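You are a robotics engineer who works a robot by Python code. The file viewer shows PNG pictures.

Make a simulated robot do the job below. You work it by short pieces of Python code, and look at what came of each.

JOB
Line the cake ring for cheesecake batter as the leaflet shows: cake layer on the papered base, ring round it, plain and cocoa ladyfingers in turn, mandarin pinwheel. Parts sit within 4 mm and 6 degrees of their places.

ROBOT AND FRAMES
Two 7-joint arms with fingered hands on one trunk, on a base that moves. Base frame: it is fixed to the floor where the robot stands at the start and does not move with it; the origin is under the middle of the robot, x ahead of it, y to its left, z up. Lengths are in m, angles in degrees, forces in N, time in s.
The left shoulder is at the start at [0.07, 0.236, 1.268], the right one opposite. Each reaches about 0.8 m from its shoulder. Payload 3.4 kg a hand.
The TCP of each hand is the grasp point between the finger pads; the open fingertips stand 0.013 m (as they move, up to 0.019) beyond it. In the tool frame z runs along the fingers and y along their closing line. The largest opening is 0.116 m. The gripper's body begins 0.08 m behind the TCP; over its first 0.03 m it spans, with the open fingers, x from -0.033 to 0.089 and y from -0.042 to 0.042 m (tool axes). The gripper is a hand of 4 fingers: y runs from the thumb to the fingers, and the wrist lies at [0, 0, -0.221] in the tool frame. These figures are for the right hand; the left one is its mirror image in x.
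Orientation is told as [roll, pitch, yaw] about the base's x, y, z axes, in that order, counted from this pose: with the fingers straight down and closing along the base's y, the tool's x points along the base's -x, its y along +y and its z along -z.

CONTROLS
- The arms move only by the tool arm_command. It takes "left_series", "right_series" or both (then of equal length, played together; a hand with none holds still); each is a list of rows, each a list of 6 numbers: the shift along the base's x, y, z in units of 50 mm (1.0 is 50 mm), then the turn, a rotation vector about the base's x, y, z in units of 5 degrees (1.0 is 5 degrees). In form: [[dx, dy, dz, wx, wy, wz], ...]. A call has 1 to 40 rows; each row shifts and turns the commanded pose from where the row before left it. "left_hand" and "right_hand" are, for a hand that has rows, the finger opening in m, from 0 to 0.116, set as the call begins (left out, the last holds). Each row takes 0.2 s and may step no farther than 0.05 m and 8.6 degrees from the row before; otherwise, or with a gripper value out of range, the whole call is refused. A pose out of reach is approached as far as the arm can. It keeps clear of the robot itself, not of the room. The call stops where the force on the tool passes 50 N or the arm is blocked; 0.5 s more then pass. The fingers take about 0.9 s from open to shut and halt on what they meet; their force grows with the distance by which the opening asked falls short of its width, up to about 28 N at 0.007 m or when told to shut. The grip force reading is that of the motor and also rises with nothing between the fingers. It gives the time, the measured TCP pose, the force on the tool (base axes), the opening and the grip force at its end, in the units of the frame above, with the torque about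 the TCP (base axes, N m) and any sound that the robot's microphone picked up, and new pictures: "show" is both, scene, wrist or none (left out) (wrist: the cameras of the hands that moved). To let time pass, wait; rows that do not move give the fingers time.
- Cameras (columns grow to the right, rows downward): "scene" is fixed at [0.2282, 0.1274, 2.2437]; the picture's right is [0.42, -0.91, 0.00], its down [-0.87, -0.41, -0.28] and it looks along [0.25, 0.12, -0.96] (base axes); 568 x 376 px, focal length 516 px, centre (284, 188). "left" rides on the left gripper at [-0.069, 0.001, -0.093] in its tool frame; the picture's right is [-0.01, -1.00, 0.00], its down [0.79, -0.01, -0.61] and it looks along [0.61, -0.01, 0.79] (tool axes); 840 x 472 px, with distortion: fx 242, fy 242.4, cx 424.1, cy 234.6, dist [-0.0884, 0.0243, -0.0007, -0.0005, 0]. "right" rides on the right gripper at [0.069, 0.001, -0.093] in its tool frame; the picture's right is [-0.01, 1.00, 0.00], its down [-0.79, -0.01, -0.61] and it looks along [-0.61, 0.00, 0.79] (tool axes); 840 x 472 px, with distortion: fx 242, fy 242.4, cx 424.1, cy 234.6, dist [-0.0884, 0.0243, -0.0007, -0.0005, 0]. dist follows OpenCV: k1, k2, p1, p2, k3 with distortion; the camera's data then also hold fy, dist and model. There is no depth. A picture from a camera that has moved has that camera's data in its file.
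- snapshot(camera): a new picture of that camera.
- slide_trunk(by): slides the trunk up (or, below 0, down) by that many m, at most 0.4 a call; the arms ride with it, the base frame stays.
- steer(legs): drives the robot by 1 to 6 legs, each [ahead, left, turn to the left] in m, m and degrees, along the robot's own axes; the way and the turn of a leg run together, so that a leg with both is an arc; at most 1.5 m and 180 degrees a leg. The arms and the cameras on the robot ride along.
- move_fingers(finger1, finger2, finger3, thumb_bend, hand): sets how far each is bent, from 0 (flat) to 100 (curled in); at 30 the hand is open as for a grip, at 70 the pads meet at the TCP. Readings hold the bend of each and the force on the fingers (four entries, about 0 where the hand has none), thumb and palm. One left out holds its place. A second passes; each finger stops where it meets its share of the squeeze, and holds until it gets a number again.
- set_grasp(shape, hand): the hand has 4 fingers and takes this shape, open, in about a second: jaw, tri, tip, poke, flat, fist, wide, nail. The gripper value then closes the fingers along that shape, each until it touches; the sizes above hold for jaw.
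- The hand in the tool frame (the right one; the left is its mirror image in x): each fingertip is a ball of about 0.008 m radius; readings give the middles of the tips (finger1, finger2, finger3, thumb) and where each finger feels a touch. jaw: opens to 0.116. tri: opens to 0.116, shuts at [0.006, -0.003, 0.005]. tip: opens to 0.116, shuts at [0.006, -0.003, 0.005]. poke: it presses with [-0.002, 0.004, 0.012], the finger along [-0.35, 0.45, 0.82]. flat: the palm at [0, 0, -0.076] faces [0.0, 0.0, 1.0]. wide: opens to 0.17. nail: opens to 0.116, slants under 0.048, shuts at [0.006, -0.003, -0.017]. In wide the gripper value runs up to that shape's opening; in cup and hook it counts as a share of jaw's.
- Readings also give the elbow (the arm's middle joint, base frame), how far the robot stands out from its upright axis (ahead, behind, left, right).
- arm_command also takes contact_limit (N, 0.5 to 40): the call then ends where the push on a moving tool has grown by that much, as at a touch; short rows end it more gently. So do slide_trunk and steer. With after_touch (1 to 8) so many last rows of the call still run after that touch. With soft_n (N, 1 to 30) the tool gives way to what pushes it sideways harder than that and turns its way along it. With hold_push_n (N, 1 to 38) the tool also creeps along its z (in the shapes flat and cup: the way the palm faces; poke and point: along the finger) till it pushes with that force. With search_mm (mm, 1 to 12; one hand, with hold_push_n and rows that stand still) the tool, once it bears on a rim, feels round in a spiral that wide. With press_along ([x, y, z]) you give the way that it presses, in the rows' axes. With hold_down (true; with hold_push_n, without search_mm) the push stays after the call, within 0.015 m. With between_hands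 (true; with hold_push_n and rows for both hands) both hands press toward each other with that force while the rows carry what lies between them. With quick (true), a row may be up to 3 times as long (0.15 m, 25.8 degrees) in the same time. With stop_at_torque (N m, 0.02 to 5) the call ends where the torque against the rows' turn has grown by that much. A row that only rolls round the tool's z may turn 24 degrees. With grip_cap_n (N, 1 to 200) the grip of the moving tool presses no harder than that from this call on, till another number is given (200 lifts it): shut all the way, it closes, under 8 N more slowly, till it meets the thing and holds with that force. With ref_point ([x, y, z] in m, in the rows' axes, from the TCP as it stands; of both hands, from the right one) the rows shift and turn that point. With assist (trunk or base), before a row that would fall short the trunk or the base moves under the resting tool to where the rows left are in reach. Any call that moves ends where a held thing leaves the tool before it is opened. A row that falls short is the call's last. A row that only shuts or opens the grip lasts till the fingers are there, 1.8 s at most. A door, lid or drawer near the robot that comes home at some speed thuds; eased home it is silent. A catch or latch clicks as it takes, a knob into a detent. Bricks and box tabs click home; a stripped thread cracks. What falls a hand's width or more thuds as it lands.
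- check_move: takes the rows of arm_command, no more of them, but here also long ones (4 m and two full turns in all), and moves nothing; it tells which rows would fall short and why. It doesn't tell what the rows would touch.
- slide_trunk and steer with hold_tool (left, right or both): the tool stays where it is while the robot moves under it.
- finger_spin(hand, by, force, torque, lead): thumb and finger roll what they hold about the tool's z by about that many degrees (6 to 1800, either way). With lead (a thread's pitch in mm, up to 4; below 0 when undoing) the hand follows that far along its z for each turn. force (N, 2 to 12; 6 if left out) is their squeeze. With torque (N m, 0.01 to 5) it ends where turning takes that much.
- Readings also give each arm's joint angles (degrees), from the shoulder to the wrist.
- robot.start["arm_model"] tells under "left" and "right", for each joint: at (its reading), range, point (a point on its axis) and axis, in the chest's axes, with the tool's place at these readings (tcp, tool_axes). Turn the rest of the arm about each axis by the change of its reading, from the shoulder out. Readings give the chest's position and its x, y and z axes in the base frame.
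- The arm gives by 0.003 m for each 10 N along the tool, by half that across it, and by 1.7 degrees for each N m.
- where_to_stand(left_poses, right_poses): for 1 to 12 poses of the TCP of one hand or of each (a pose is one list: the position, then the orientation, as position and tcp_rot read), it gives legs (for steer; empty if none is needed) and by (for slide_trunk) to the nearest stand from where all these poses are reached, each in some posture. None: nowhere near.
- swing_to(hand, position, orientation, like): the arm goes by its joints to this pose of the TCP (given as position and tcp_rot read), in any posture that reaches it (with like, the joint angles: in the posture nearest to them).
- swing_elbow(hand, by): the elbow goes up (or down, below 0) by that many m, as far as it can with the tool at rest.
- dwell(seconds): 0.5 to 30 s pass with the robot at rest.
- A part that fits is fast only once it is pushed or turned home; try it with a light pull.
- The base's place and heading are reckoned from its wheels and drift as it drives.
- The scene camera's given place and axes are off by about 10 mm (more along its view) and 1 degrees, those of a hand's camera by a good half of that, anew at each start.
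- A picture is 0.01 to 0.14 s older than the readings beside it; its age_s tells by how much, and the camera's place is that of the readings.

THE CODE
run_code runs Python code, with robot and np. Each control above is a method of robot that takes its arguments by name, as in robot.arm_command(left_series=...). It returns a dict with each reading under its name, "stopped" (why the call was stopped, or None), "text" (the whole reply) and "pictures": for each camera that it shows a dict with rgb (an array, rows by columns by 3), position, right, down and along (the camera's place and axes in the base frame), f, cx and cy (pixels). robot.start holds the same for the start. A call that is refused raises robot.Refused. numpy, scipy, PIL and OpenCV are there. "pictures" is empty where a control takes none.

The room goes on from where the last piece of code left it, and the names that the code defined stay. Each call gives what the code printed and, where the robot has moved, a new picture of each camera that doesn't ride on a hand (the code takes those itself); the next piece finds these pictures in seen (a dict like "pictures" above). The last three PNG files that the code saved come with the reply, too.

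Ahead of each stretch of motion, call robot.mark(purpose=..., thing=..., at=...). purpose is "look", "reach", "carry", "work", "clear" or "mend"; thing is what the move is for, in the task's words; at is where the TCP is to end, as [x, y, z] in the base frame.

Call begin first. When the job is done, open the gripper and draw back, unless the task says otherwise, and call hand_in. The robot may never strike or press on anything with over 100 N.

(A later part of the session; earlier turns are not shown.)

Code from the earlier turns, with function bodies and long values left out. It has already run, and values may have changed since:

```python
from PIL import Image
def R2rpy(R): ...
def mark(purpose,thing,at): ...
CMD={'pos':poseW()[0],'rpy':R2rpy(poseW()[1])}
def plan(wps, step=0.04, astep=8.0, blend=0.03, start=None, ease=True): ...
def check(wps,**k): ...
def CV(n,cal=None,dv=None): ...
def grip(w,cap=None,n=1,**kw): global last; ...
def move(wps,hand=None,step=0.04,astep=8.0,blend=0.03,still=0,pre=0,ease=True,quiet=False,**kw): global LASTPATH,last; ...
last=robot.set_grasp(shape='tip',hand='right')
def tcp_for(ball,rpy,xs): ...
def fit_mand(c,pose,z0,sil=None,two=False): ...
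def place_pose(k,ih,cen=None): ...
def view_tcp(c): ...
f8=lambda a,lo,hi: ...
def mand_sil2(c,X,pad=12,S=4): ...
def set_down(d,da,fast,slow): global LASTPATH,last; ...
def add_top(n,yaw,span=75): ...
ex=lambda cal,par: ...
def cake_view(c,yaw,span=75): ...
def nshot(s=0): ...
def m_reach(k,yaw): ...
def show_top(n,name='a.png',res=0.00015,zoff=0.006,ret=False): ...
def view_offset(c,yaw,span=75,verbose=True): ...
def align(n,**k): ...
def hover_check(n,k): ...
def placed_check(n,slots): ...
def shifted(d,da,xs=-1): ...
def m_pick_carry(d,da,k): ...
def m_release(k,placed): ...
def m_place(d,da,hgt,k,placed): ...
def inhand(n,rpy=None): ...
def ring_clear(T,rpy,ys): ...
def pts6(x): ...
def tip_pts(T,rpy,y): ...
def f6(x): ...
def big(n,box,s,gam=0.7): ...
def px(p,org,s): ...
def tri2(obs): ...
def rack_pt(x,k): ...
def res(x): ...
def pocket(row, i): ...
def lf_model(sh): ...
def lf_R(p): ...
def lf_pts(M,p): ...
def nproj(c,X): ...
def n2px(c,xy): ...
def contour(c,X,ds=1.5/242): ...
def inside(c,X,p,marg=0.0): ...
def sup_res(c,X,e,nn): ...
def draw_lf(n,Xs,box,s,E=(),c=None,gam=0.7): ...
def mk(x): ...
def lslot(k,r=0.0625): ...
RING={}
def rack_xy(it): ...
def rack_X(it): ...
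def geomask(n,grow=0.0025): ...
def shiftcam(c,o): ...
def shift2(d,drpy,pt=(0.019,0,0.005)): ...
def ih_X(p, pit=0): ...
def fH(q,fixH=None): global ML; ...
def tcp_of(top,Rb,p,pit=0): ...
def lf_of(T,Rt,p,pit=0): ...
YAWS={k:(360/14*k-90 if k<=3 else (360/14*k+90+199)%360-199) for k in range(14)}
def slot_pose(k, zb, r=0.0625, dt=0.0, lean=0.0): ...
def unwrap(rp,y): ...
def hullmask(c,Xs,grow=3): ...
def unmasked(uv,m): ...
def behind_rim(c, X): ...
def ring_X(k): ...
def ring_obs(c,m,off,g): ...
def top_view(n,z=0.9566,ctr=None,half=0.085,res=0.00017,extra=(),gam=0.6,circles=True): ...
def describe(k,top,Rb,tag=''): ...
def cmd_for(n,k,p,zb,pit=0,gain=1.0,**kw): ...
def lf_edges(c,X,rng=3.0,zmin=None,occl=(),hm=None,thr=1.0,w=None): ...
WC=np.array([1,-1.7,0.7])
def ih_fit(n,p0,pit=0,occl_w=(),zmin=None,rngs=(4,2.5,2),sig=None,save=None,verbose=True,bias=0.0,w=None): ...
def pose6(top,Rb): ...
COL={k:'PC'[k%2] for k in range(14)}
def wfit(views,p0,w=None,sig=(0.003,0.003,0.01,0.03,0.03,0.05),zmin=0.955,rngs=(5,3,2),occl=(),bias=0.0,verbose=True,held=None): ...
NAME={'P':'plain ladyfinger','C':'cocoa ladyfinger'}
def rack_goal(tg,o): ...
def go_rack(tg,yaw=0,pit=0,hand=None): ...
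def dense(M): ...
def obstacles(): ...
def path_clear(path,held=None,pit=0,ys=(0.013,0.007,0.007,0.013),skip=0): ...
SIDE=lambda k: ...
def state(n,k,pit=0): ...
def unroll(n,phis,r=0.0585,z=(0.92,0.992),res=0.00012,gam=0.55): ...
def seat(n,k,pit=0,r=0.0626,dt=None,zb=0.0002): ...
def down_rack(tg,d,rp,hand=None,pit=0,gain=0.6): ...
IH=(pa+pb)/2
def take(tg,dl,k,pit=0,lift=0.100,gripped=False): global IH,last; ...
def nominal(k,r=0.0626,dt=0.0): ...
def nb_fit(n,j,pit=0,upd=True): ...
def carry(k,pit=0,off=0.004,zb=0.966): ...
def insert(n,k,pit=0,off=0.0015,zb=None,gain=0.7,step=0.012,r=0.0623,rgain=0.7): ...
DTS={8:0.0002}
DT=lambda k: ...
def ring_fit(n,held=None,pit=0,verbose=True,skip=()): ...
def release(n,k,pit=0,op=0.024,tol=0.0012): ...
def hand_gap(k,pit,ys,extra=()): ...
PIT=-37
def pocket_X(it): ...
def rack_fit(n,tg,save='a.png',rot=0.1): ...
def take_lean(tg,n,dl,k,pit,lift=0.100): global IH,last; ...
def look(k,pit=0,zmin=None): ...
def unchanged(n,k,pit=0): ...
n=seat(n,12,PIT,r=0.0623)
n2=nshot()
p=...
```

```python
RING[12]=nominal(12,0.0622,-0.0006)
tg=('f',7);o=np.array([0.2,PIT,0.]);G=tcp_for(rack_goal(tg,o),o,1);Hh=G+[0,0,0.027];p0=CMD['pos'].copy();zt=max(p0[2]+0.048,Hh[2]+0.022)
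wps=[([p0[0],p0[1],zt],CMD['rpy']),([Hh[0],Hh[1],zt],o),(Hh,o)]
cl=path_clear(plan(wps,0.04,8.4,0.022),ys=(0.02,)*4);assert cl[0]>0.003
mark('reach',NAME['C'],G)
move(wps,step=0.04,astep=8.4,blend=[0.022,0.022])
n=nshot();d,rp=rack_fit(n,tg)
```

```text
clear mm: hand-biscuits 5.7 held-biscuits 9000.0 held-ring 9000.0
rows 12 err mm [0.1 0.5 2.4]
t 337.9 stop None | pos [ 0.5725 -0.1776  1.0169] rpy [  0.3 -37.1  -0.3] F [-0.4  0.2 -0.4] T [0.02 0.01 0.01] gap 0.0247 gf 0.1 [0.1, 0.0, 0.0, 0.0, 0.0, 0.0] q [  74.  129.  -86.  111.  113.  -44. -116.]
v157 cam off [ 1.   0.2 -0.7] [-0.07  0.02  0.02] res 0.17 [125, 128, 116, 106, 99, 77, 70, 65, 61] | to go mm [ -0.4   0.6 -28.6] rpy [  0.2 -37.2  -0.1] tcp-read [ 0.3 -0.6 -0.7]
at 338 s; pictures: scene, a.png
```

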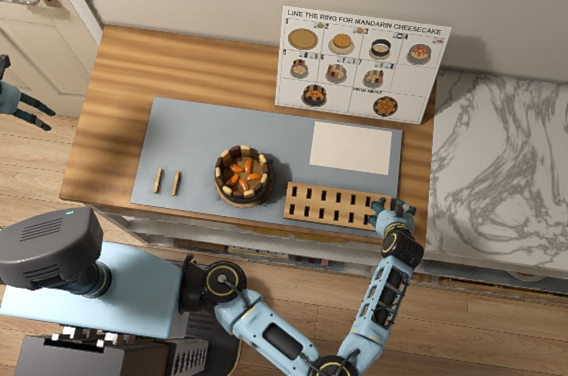

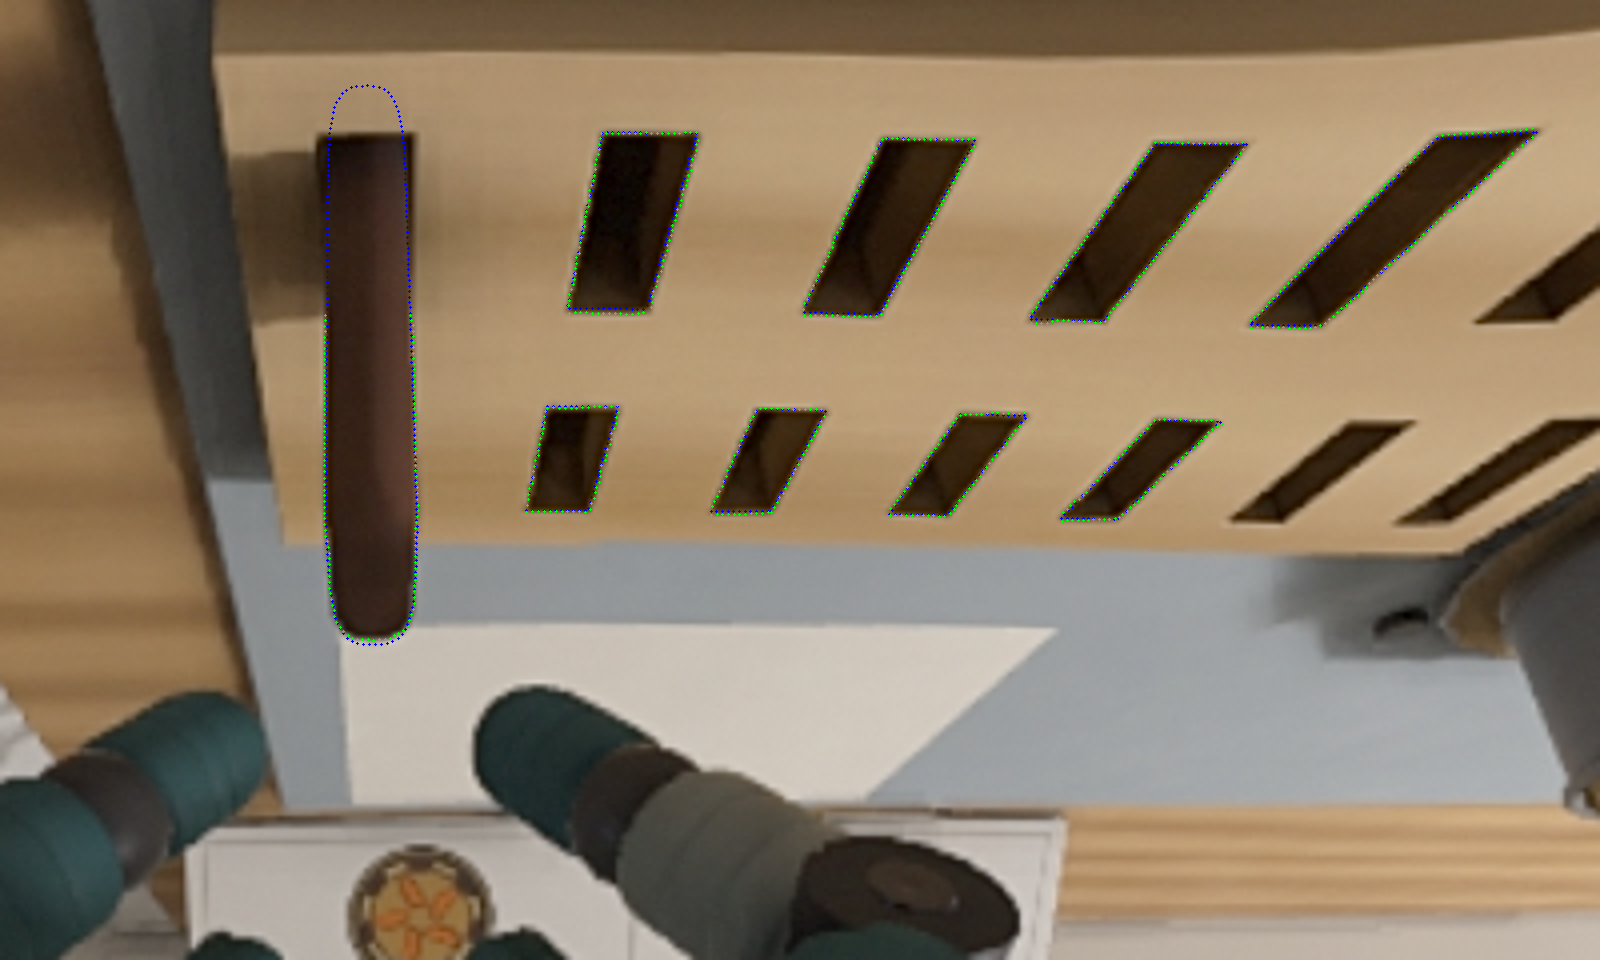

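```python
n,dl,rp=down_rack(tg,d,rp)
n=take_lean(tg,n,dl,13,PIT,lift=0.104)
DTS[13]=0.0
top,Rb=slot_pose(13,0.9895,lean=0.2,dt=0,r=0.0625);T,Rt=tcp_of(top,Rb,IH,PIT);o=unwrap(R2rpy(Rt),YAWS[13])+[0.1,0.1,0.2];T=T-[0.0003,0.002,0.0015]
wps=[([T[0],T[1],max(CMD['pos'][2],T[2]+0.012)],o),(T,o)];cl=path_clear(plan(wps,0.04,8.4,0.03),IH,PIT);assert cl.min()>0.003,cl
move(wps,step=0.04,astep=8.4,blend=0.03);n=look(13,PIT)
Image.fromarray(draw_lf(n,[ring_X(j) for j in RING if ((ring_X(j)-CV(n)['position'])@CV(n)['along']).min()>0.02],(300,0,840,260),3,gam=0.6)).save('c.png')
```

```text
rows 4 err mm [ 1.3 -1.1  2. ]
t 339.2 stop None | pos [ 0.5734 -0.1792  0.9883] rpy [  0.2 -37.1  -0.3] F [-0.1  0.   0.3] T [-0.02 -0.01  0.02] gap 0.0247 gf 0.0 [0.1, 0.1, 0.0, 0.0, 0.0, 0.1] q [  74.  128.  -90.  110.  112.  -40. -117.]
v158 cam off [-0.5  0.6  0.8] [-0.03  0.1  -0.01] res 0.15 [132, 133, 118, 105, 96, 78, 70, 63, 58] | to go mm [-1.2  0.8 -1. ] rpy [  0.2 -37.1  -0.2] tcp-read [0.2 0.8 0.3]
biscuit from pinch (along, across, up) mm [-1.2  0.8 -1. ]
t 340.7 stop None | pos [ 0.5732 -0.1789  0.988 ] rpy [  0.2 -37.1  -0.3] F [-0.2  0.2  0. ] T [ 0.01 -0.04  0.03] gap 0.007 gf 2.1 [1.5, 0.1, 0.1, 0.1, 1.5, 0.1] q [  74.  128.  -90.  110.  112.  -40. -117.]
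    right_touch: [[0.0183, 0.0051, 0.0045], -, -, [0.0181, -0.0066, 0.0047]]
tips [[0.0191, 0.0122, 0.0053], [-0.0192, 0.0062, 0.0045], [-0.0191, -0.0076, 0.005], [0.0185, -0.0134, 0.0041]]
rows 6 err mm [-0.1  0.7  0.9]
t 342.5 stop None | pos [ 0.5721 -0.1773  1.0912] rpy [  0.2 -37.   -0.1] F [ 0.6  0.6 -0.8] T [0.01 0.02 0.  ] gap 0.0062 gf 2.1 [1.9, 0.1, 0.1, 0.0, 1.9, 0.0] q [  74.  130.  -72.  110.  115.  -56. -113.]
    right_touch: [[0.0183, 0.005, 0.0047], -, -, [0.0176, -0.0064, 0.0054]]
[[0.0191, 0.0122, 0.0053], [-0.019, 0.0062, 0.0035], [-0.0182, -0.0068, 0.0042], [0.018, -0.0135, 0.0051]]
prior [-1.2 -0.6  8. ] [ 0.4  0.1 -0.4]
v159 in hand mm [-1.2 -0.9  7.7] deg [ 0.8  0.1 -0.5] bias 0.36 res 0.2 inl 188 / 194
clear mm: hand-biscuits 76.2 held-biscuits 8.8 held-ring 30.4
rows 11 err mm [0.5 0.4 3.4]
t 345.2 stop None | pos [0.6912 0.1894 1.0841] rpy [ -0.7 -37.1  65.1] F [0.7 0.1 0.2] T [ 0.01  0.03 -0.04] gap 0.0061 gf 1.8 [2.0, 0.1, 0.1, 0.0, 1.9, 0.1] q [  71.   80.  -59.  118.  109.  -69. -118.]
    right_touch: [[0.019, 0.0053, 0.0051], -, -, [0.0183, -0.0061, 0.0044]]
v160 cam off [-0.4  1.5  0.5] res 0.09 [(8, 0.4), (9, -0.1)] 309
v160 in hand mm [-1.2 -1.1  7.7] deg [ 1.   0.2 -0.4] bias 0.17 res 0.28 inl 129 / 147
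held slot 13: foot r 62.7 t 1.5 z 92.7 | top r 63.0 t 1.3 | lean out 0.2 ccw -0.1 yaw -0.1
tcp-read [0.6 2.7 0.2]
at 345 s; pictures: scene, a.png, b.png, c.png
```

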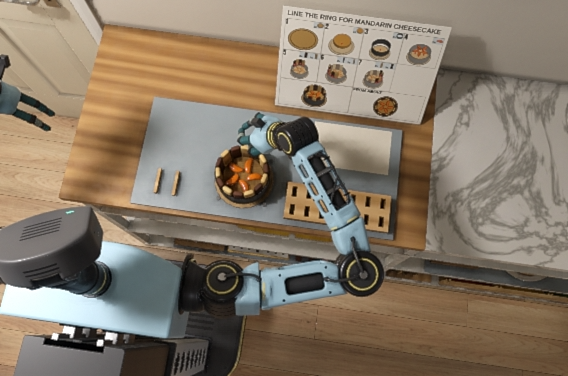

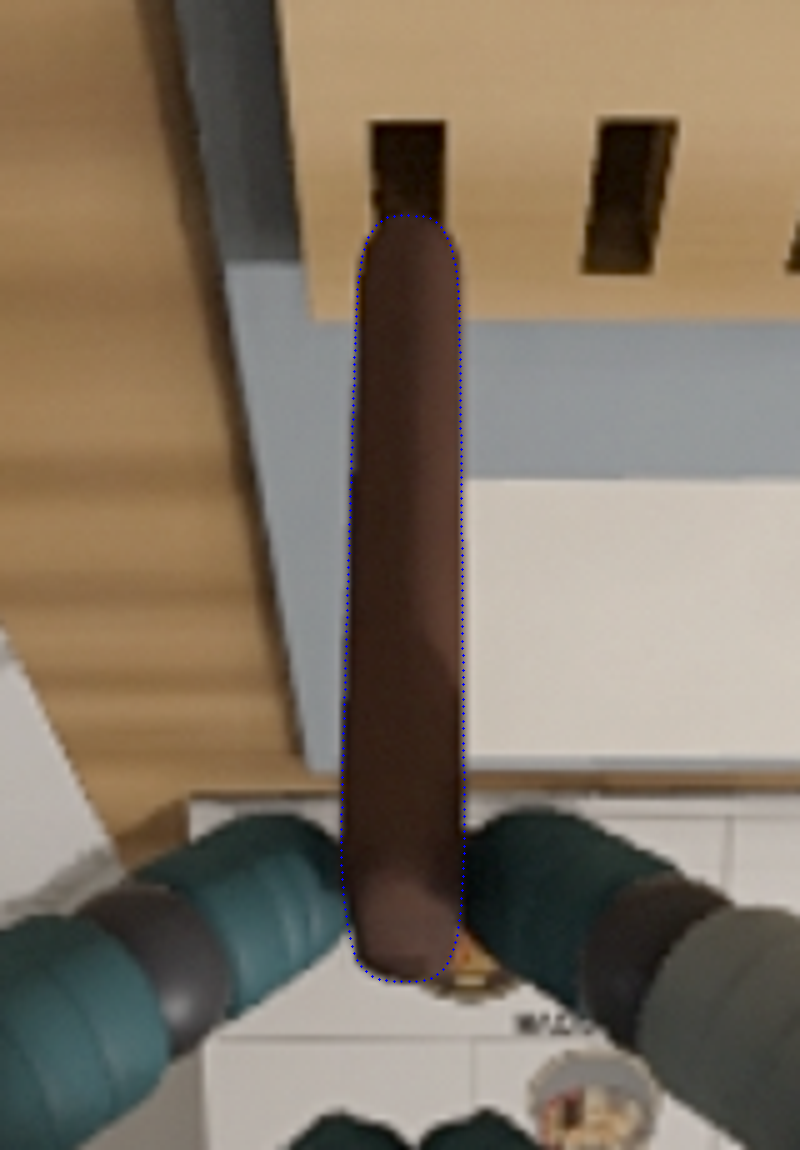

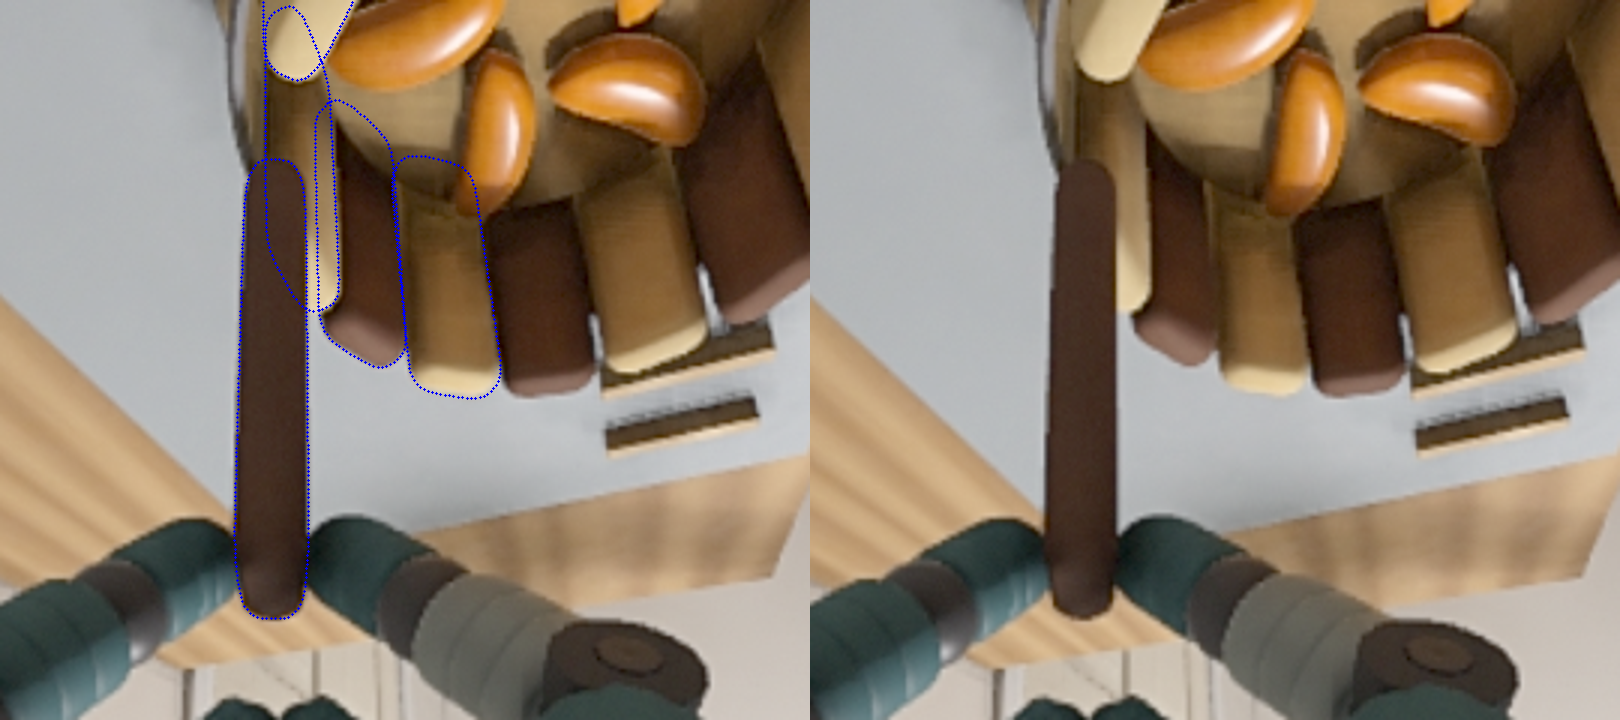

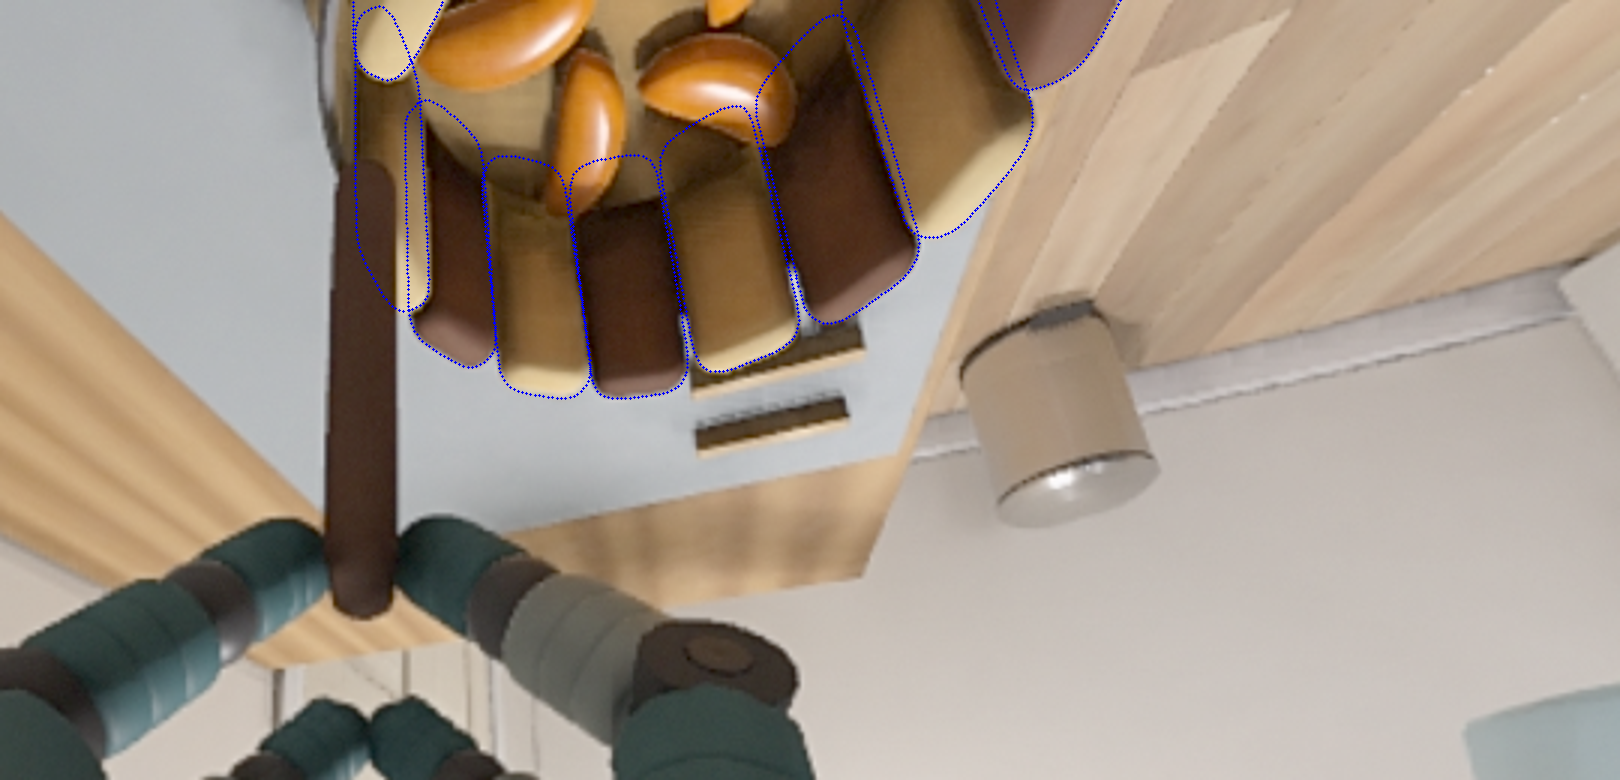

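```python
p,ni=wfit([n],RING[12],zmin=0.972,rngs=(3,2),sig=(0.002,0.002,0.0001,0.005,0.005,0.02),held=(IH,PIT),bias=0.3);describe(12,p[:3],lf_R(p),'nb')
T1,o1=cmd_for(n,13,IH,0.969,PIT,lean=0.2,dt=-0.0001,r=0.0625,gain=0.5);print(((T1-CMD['pos'])*1000).round(1))
move([([T1[0],T1[1],CMD['pos'][2]-0.004],o1),(T1,o1)],step=0.005,blend=0.002)
n=look(13,PIT);print(unchanged(n,13,PIT))
Image.fromarray(draw_lf(n,[ring_X(j) for j in RING if ((ring_X(j)-CV(n)['position'])@CV(n)['along']).min()>0.02],(300,0,840,260),3,gam=0.6)).save('c.png')
```

```text
top [0.6679 0.1569 0.9838] res 0.23 inl 39 / 41
nb slot 12: foot r 62.0 t -0.5 z 0.0 | top r 62.0 t -0.5 | lean out -0.0 ccw -0.0 yaw 0.0
[ -0.8  -1.3 -22.5]
rows 6 err mm [ 1.3 -0.5  3.1]
t 346.7 stop None | pos [0.6911 0.1872 1.0614] rpy [ -0.7 -37.1  65.1] F [ 0.3 -0.3 -0.8] T [0.01 0.01 0.  ] gap 0.0061 gf 1.7 [1.9, 0.1, 0.0, 0.1, 1.9, 0.0] q [  68.   81.  -61.  119.  108.  -65. -120.]
    right_touch: [[0.0192, 0.0055, 0.0055], -, -, [0.0177, -0.008, 0.0054]]
v161 cam off [0.1 0.5 0.2] res 0.08 [(5, 0.1), (7, 0.1)] 369
v161 in hand mm [-1.2 -1.1  7.7] deg [ 1.   0.2 -0.4] bias 0.21 res 0.31 inl 102 / 125
held slot 13: foot r 63.4 t -0.9 z 70.2 | top r 63.8 t -1.1 | lean out 0.2 ccw -0.2 yaw -0.2
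tcp-read [0.3 2.3 0.4]
in-hand change (across, up) mm [-0.1 -0.1]
True
at 347 s; pictures: scene, b.png, c.png
```

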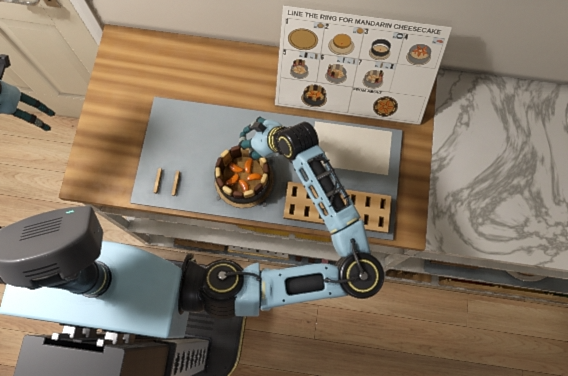

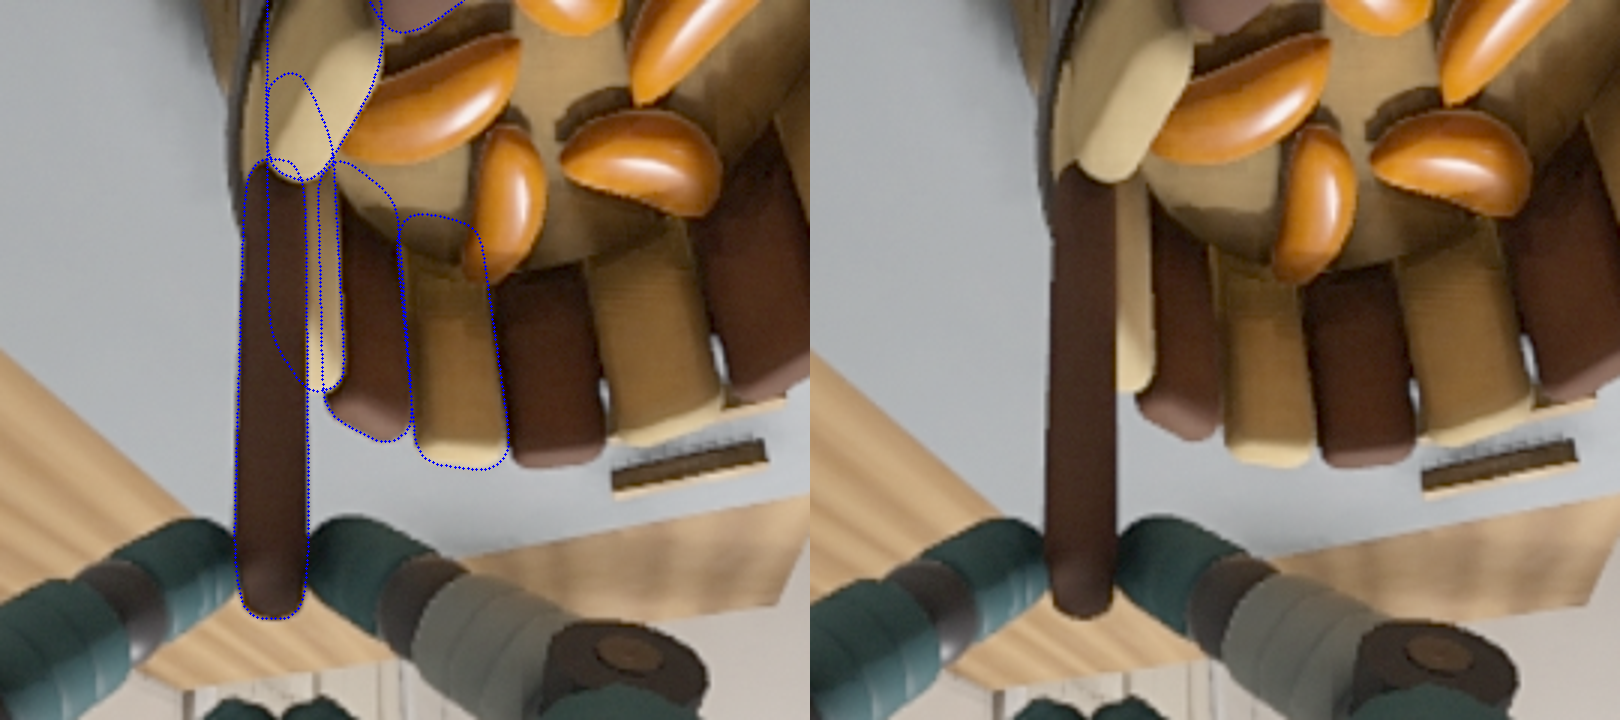

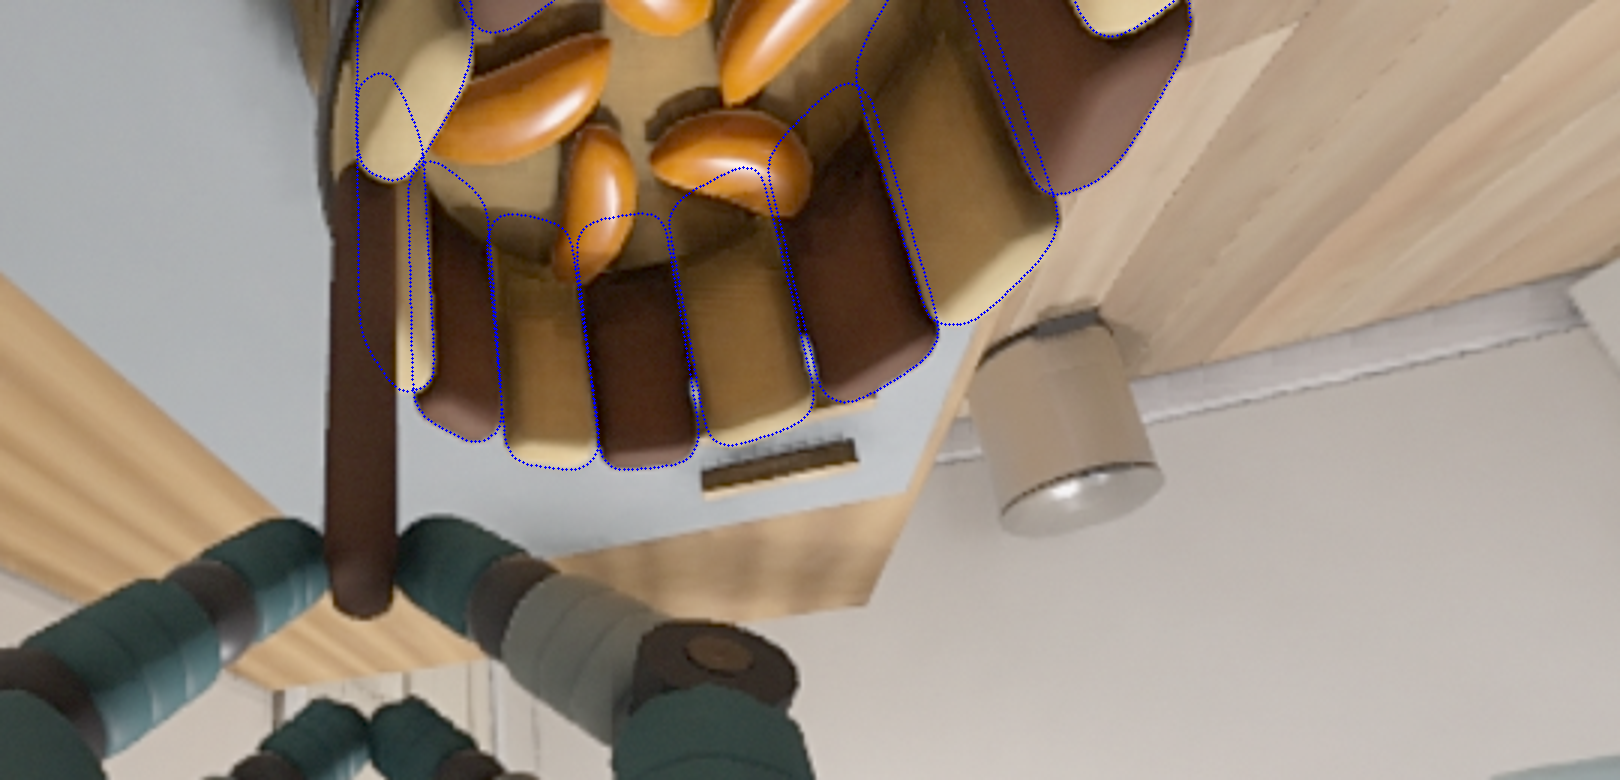

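```python
mark('carry','cocoa ladyfinger',CMD['pos']+np.array([0,0,-0.070]))
n=insert(n,13,PIT,off=0,r=0.0624,gain=1.0,step=0.008)
print(unchanged(n,13,PIT))
print(last['text'] if isinstance(last,dict) and 'text' in last else last)
```

```text
shift mm [ -0.4   1.3 -66.2] [0.1 0.1 0. ]
rows 10 err mm [0.7 1.7 2.2]
t 349.2 stop None | pos [0.6902 0.1907 0.9942] rpy [ -0.7 -37.2  65. ] F [ 0.1  0.1 -0.6] T [ 0.02 -0.01  0.04] gap 0.0061 gf 1.3 [1.8, 0.0, 0.0, 0.0, 1.9, 0.0] q [  60.   81.  -65.  120.  103.  -56. -123.]
    right_touch: [[0.0191, 0.0055, 0.0056], -, -, [0.018, -0.0066, 0.005]]
v162 cam off [0.2 1.7 0.1] res 0.08 [(14, 0.3)] 568
v162 in hand mm [-1.2 -0.9  7.7] deg [0.8 0.1 0.9] bias 0.0 res 0.2 inl 18 / 18
held slot 13: foot r 62.2 t 1.1 z 3.3 | top r 62.4 t 0.9 | lean out 0.1 ccw -0.2 yaw -0.2
tcp-read [0.8 1.2 0.6]
in-hand change (across, up) mm [ 0. -0.]
True
time_s: 349.2
left_position: [0.3951, 0.8675, 1.1476]
left_tcp_rot: [0.1, 0.1, 17.3]
left_force: [0.7, 0.8, 0.3]
left_ft_torque: [0.0, 0.0, 0.01]
left_finger_gap: 0.1159
left_grasp_force: 0.1
left_shape: jaw
left_bend: [30.0, 30.0, 30.0, 30.0]
left_finger forces: [0.0, 0.0, 0.0, 0.1, 0.0, 0.1]
left_fingertips: [[-0.0191, 0.0658, 0.0057], [0.0187, 0.0657, 0.0049], [0.0189, -0.0658, 0.0045], [-0.0201, -0.0664, 0.0044]]
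left_joint angles: [-14.2, 123.6, 30.7, 111.6, 125.0, -89.4, 124.8]
left_elbow: [0.0974, 0.9333, 1.3559]
right_position: [0.6043, 0.3842, 0.9942]
right_tcp_rot: [-0.7, -37.2, 82.0]
right_force: [0.1, 0.1, -0.6]
right_ft_torque: [0.02, 0.0, 0.04]
right_finger_gap: 0.0061
right_grasp_force: 1.3
right_shape: tip
right_bend: [68.0, 71.0, 70.0, 66.0]
right_finger forces: [1.8, 0.0, 0.0, 0.0, 1.9, 0.0]
right_fingertips: [[0.0191, 0.0122, 0.0053], [-0.019, 0.0062, 0.0035], [-0.0182, -0.0068, 0.0042], [0.018, -0.0135, 0.0051]]
right_touch: [[0.0191, 0.0055, 0.0056], -, -, [0.018, -0.0066, 0.005]]
right_joint angles: [60.5, 81.3, -65.0, 119.6, 103.0, -55.6, -123.2]
right_elbow: [0.3839, 0.021, 1.1809]
right joints allow a turn about the tool's z of: [290.0, -40.0]
trunk travel left (down, up): [-0.711, 0.229]
robot x, y, heading: [0.1015, 0.4606, 17.4]
stands out: [0.5, 0.263, 0.533, 0.57]
chest position: [0.1075, 0.4607, 1.2043]
chest axes: [[0.9547, 0.2974, -0.002], [-0.2974, 0.9547, 0.0002], [0.0019, 0.0004, 1.0]]
at 349 s; pictures: scene, b.png
```

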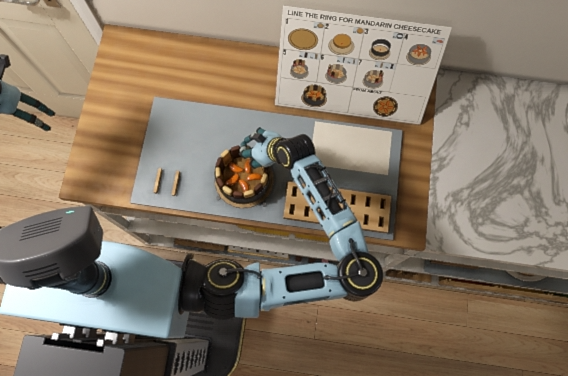

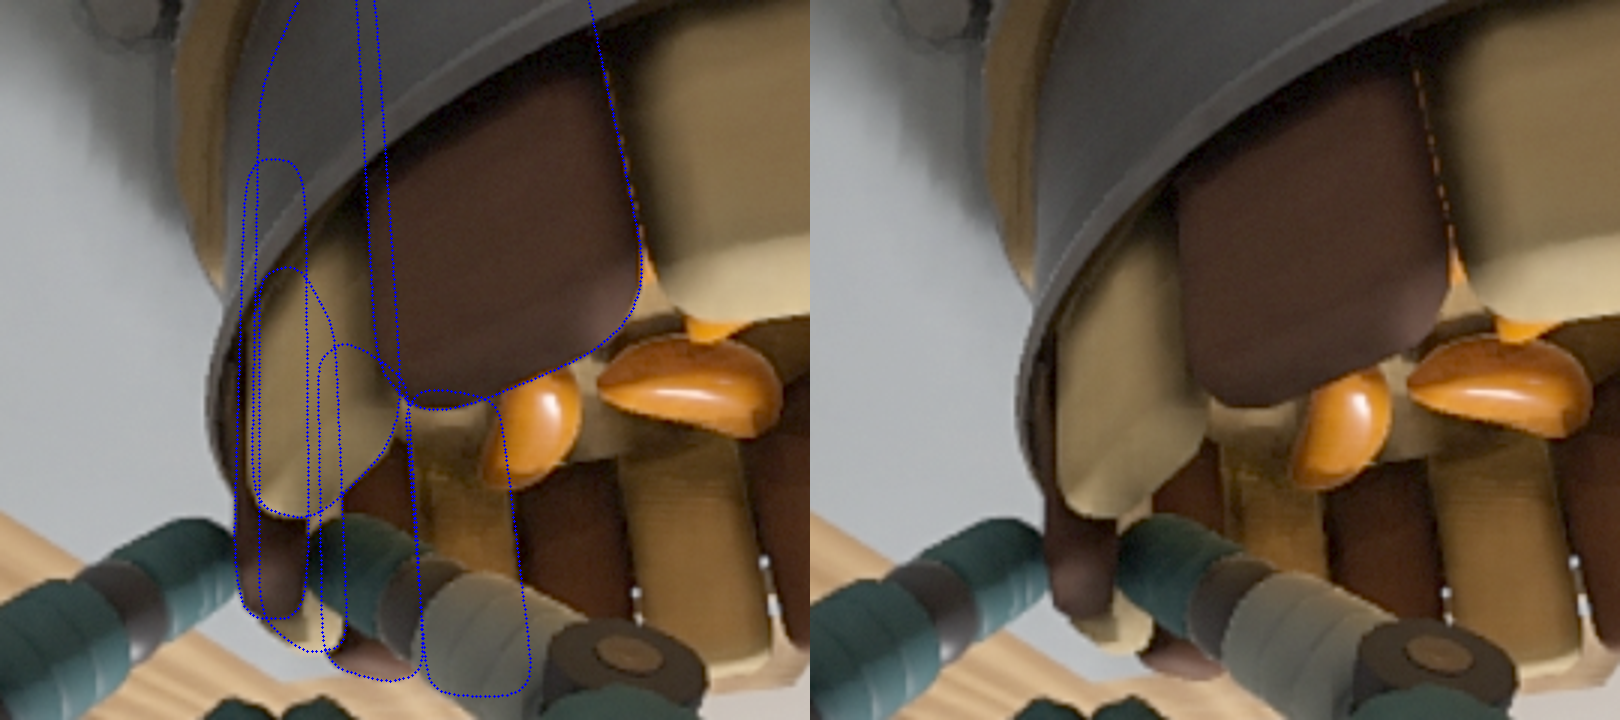

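```python
n=seat(n,13,PIT,r=0.0623,dt=0.0006)
print(unchanged(n,13,PIT))
```

```text
shift mm [-0.1 -0.5 -2.7]
rows 2 err mm [-0.1  1.8  1.8]
t 350.0 stop None | pos [0.6893 0.1903 0.9911] rpy [ -0.7 -37.2  65. ] F [-0.4  0.7  0.1] T [0.02 0.03 0.03] gap 0.0061 gf 2.3 [2.0, 0.0, 0.1, 0.0, 2.0, 0.1] q [  60.   82.  -65.  120.  103.  -55. -124.]
    right_touch: [[0.0191, 0.0054, 0.0056], -, -, [0.018, -0.0075, 0.0047]]
v163 cam off [0.2 1.1 0.6] res 0.08 [(16, -0.0)] 568
v163 in hand mm [-1.2 -1.1  7.7] deg [ 0.7  0.1 -0.3] bias 0.01 res 0.27 inl 14 / 17
held slot 13: foot r 61.6 t 0.2 z 0.9 | top r 61.9 t 0.1 | lean out 0.1 ccw -0.1 yaw -0.1
tcp-read [0.9 1.1 1.4]
in-hand change (across, up) mm [-0.2  0.1]
True
at 350 s; pictures: scene, b.png
```

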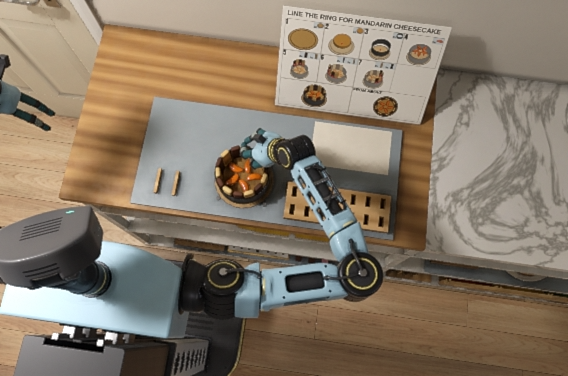

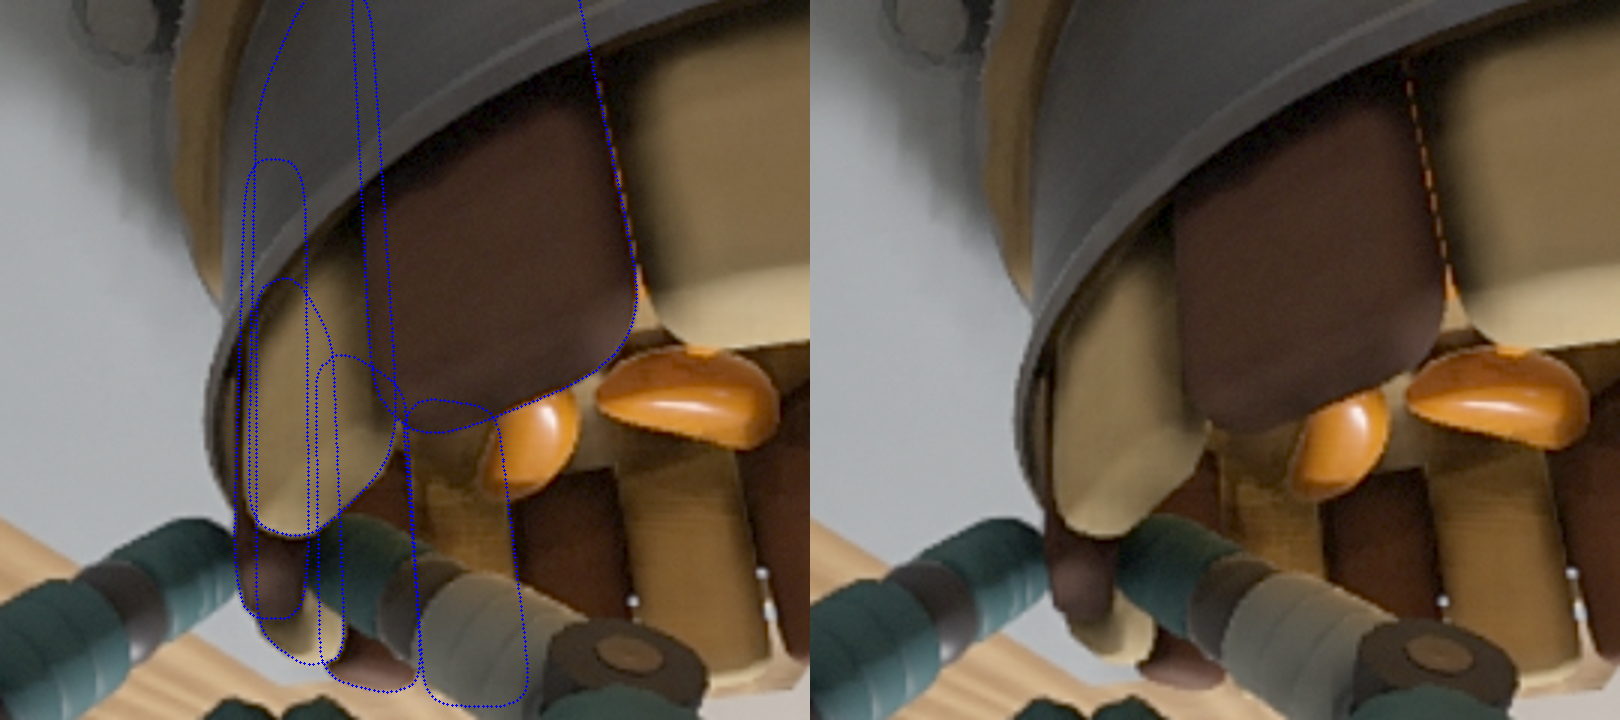

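```python
mark('clear','cocoa ladyfinger',CMD['pos']+np.array([0,0,0.12]))
grip(0.024,n=1)
RING[13]=nominal(13)
n=nshot();ring_fit(n,skip=(13,))
box=(320,60,520,300)
Image.fromarray(np.hstack([draw_lf(n,[ring_X(13),ring_X(12),ring_X(11),ring_X(0)],box,4,gam=0.6),np.array(big(n,box,4,0.6))])).save('c.png')
```

```text
t 351.2 stop None | pos [0.6894 0.1901 0.9908] rpy [ -0.7 -37.2  65. ] F [ 0.3  0.  -0.3] T [ 0.03 -0.02  0.05] gap 0.0235 gf 0.1 [0.1, 0.1, 0.0, 0.1, 0.0, 0.1] q [  60.   82.  -65.  120.  103.  -55. -124.]
tips [[0.0193, 0.0197, 0.0054], [-0.0188, 0.02, 0.0052], [-0.0186, -0.0199, 0.0052], [0.0178, -0.0209, 0.0048]]
v164 cam off [0.1 1.1 0.4] res 0.08 [(3, -0.3), (17, 0.0)] 582
at 351 s; pictures: scene, c.png
```

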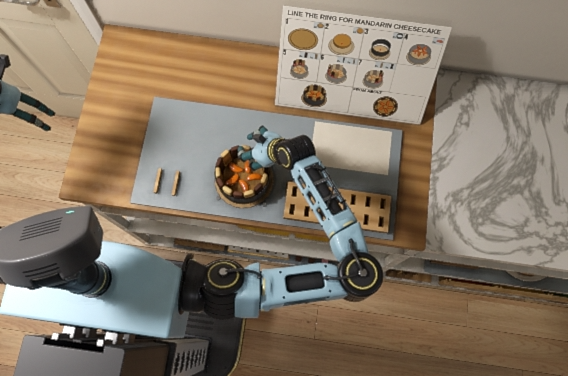

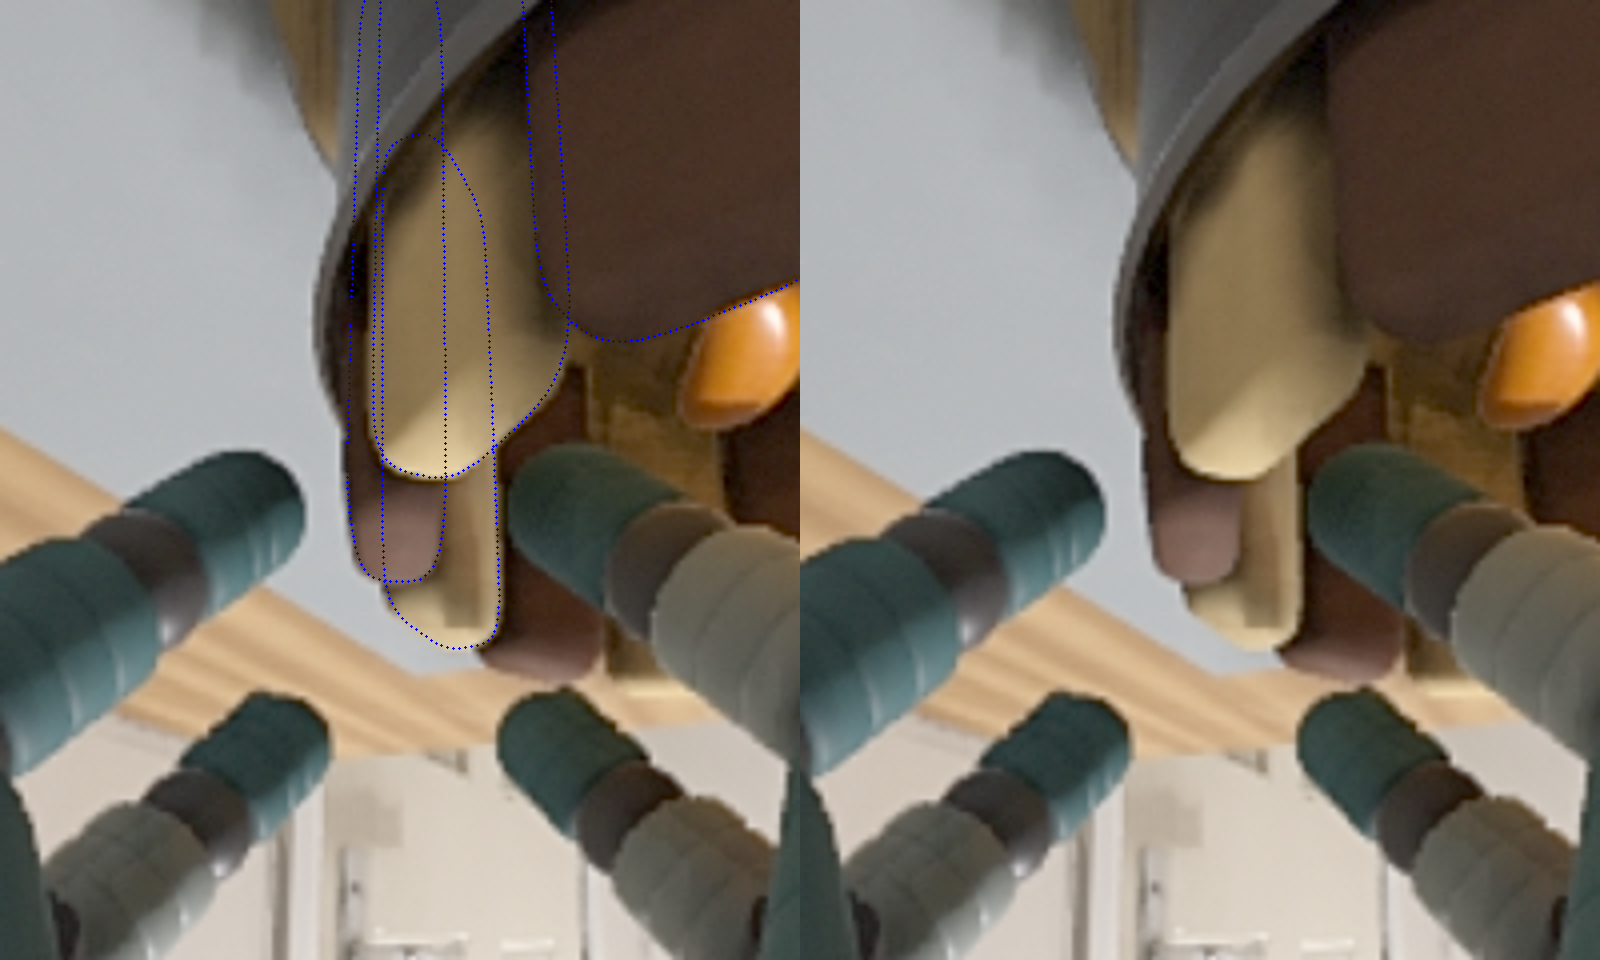

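```python
p0=CMD['pos'].copy();o0=CMD['rpy'].copy()
pE=np.array([0.697,0.196,1.085]);oE=np.array([0,0,10.])
wps=[(p0+[0,0,0.05],o0),(pE,oE)]
path=plan(wps,0.03,8.0,0.01)
path_clear(path,ys=(0.02,0.02,0.02,0.02))
check(wps,step=0.03,blend=0.01)
print(np.round(path,3))
```

```text
clear mm: hand-biscuits 5.2 held-biscuits 9000.0 held-ring 9000.0
every row is in reach
right fingertips at the last pose, as now bent (base frame): [[0.583, 0.401, 1.082], [0.617, 0.419, 1.082], [0.635, 0.383, 1.082], [0.603, 0.365, 1.082]]
[[  0.689   0.189   0.989  -0.539 -36.828  65.504]
 [  0.689   0.189   1.004  -0.539 -36.828  65.504]
 [  0.689   0.189   1.033  -0.535 -36.55   65.085]
 [  0.69    0.189   1.044  -0.472 -32.25   58.605]
 [  0.691   0.19    1.05   -0.409 -27.95   52.124]
 [  0.692   0.191   1.056  -0.346 -23.65   45.644]
 [  0.693   0.192   1.061  -0.283 -19.35   39.163]
 [  0.694   0.193   1.066  -0.22  -15.05   32.682]
 [  0.695   0.194   1.072  -0.157 -10.75   26.202]
 [  0.696   0.195   1.077  -0.094  -6.45   19.721]
 [  0.697   0.196   1.082  -0.031  -2.15   13.24 ]
 [  0.697   0.196   1.085   0.      0.     10.   ]]
at 351 s; pictures: scene
```

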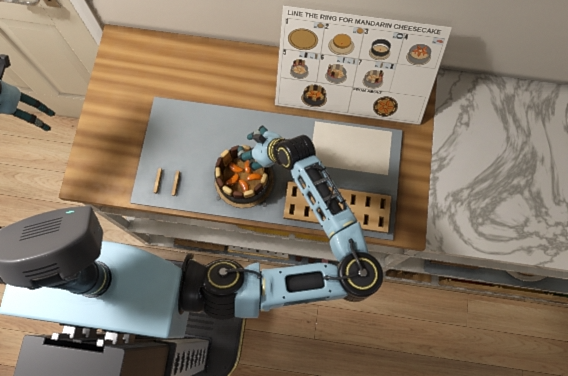

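```python
mark('clear','lined cake ring',pE)
move(wps,step=0.03,blend=0.01)
n=nshot();ring_fit(n)
im=top_view(n,z=0.975,half=0.095,res=0.00019,extra=[ring_X(k) for k in RING],circles=False)
im0=top_view(n,z=0.975,half=0.095,res=0.00019,circles=False)
Image.fromarray(np.hstack([im,im0])).save('a.png')
show_top(n,'b.png')
```

```text
rows 11 err mm [-0.1  1.2  1.7]
t 354.2 stop None | pos [0.6969 0.1972 1.0867] rpy [-0.4  0.1 10. ] F [ 0.3  0.3 -0.7] T [0. 0. 0.] gap 0.0236 gf 0.1 [0.0, 0.0, 0.0, 0.0, 0.0, 0.0] q [  93.   51.  -75.  103.   96. -107.  -46.]
v165 cam off [0.4 0.  0.6] res 0.11 [(22, -0.0), (4, -0.5)] 335
at 354 s; pictures: scene, a.png, b.png
```

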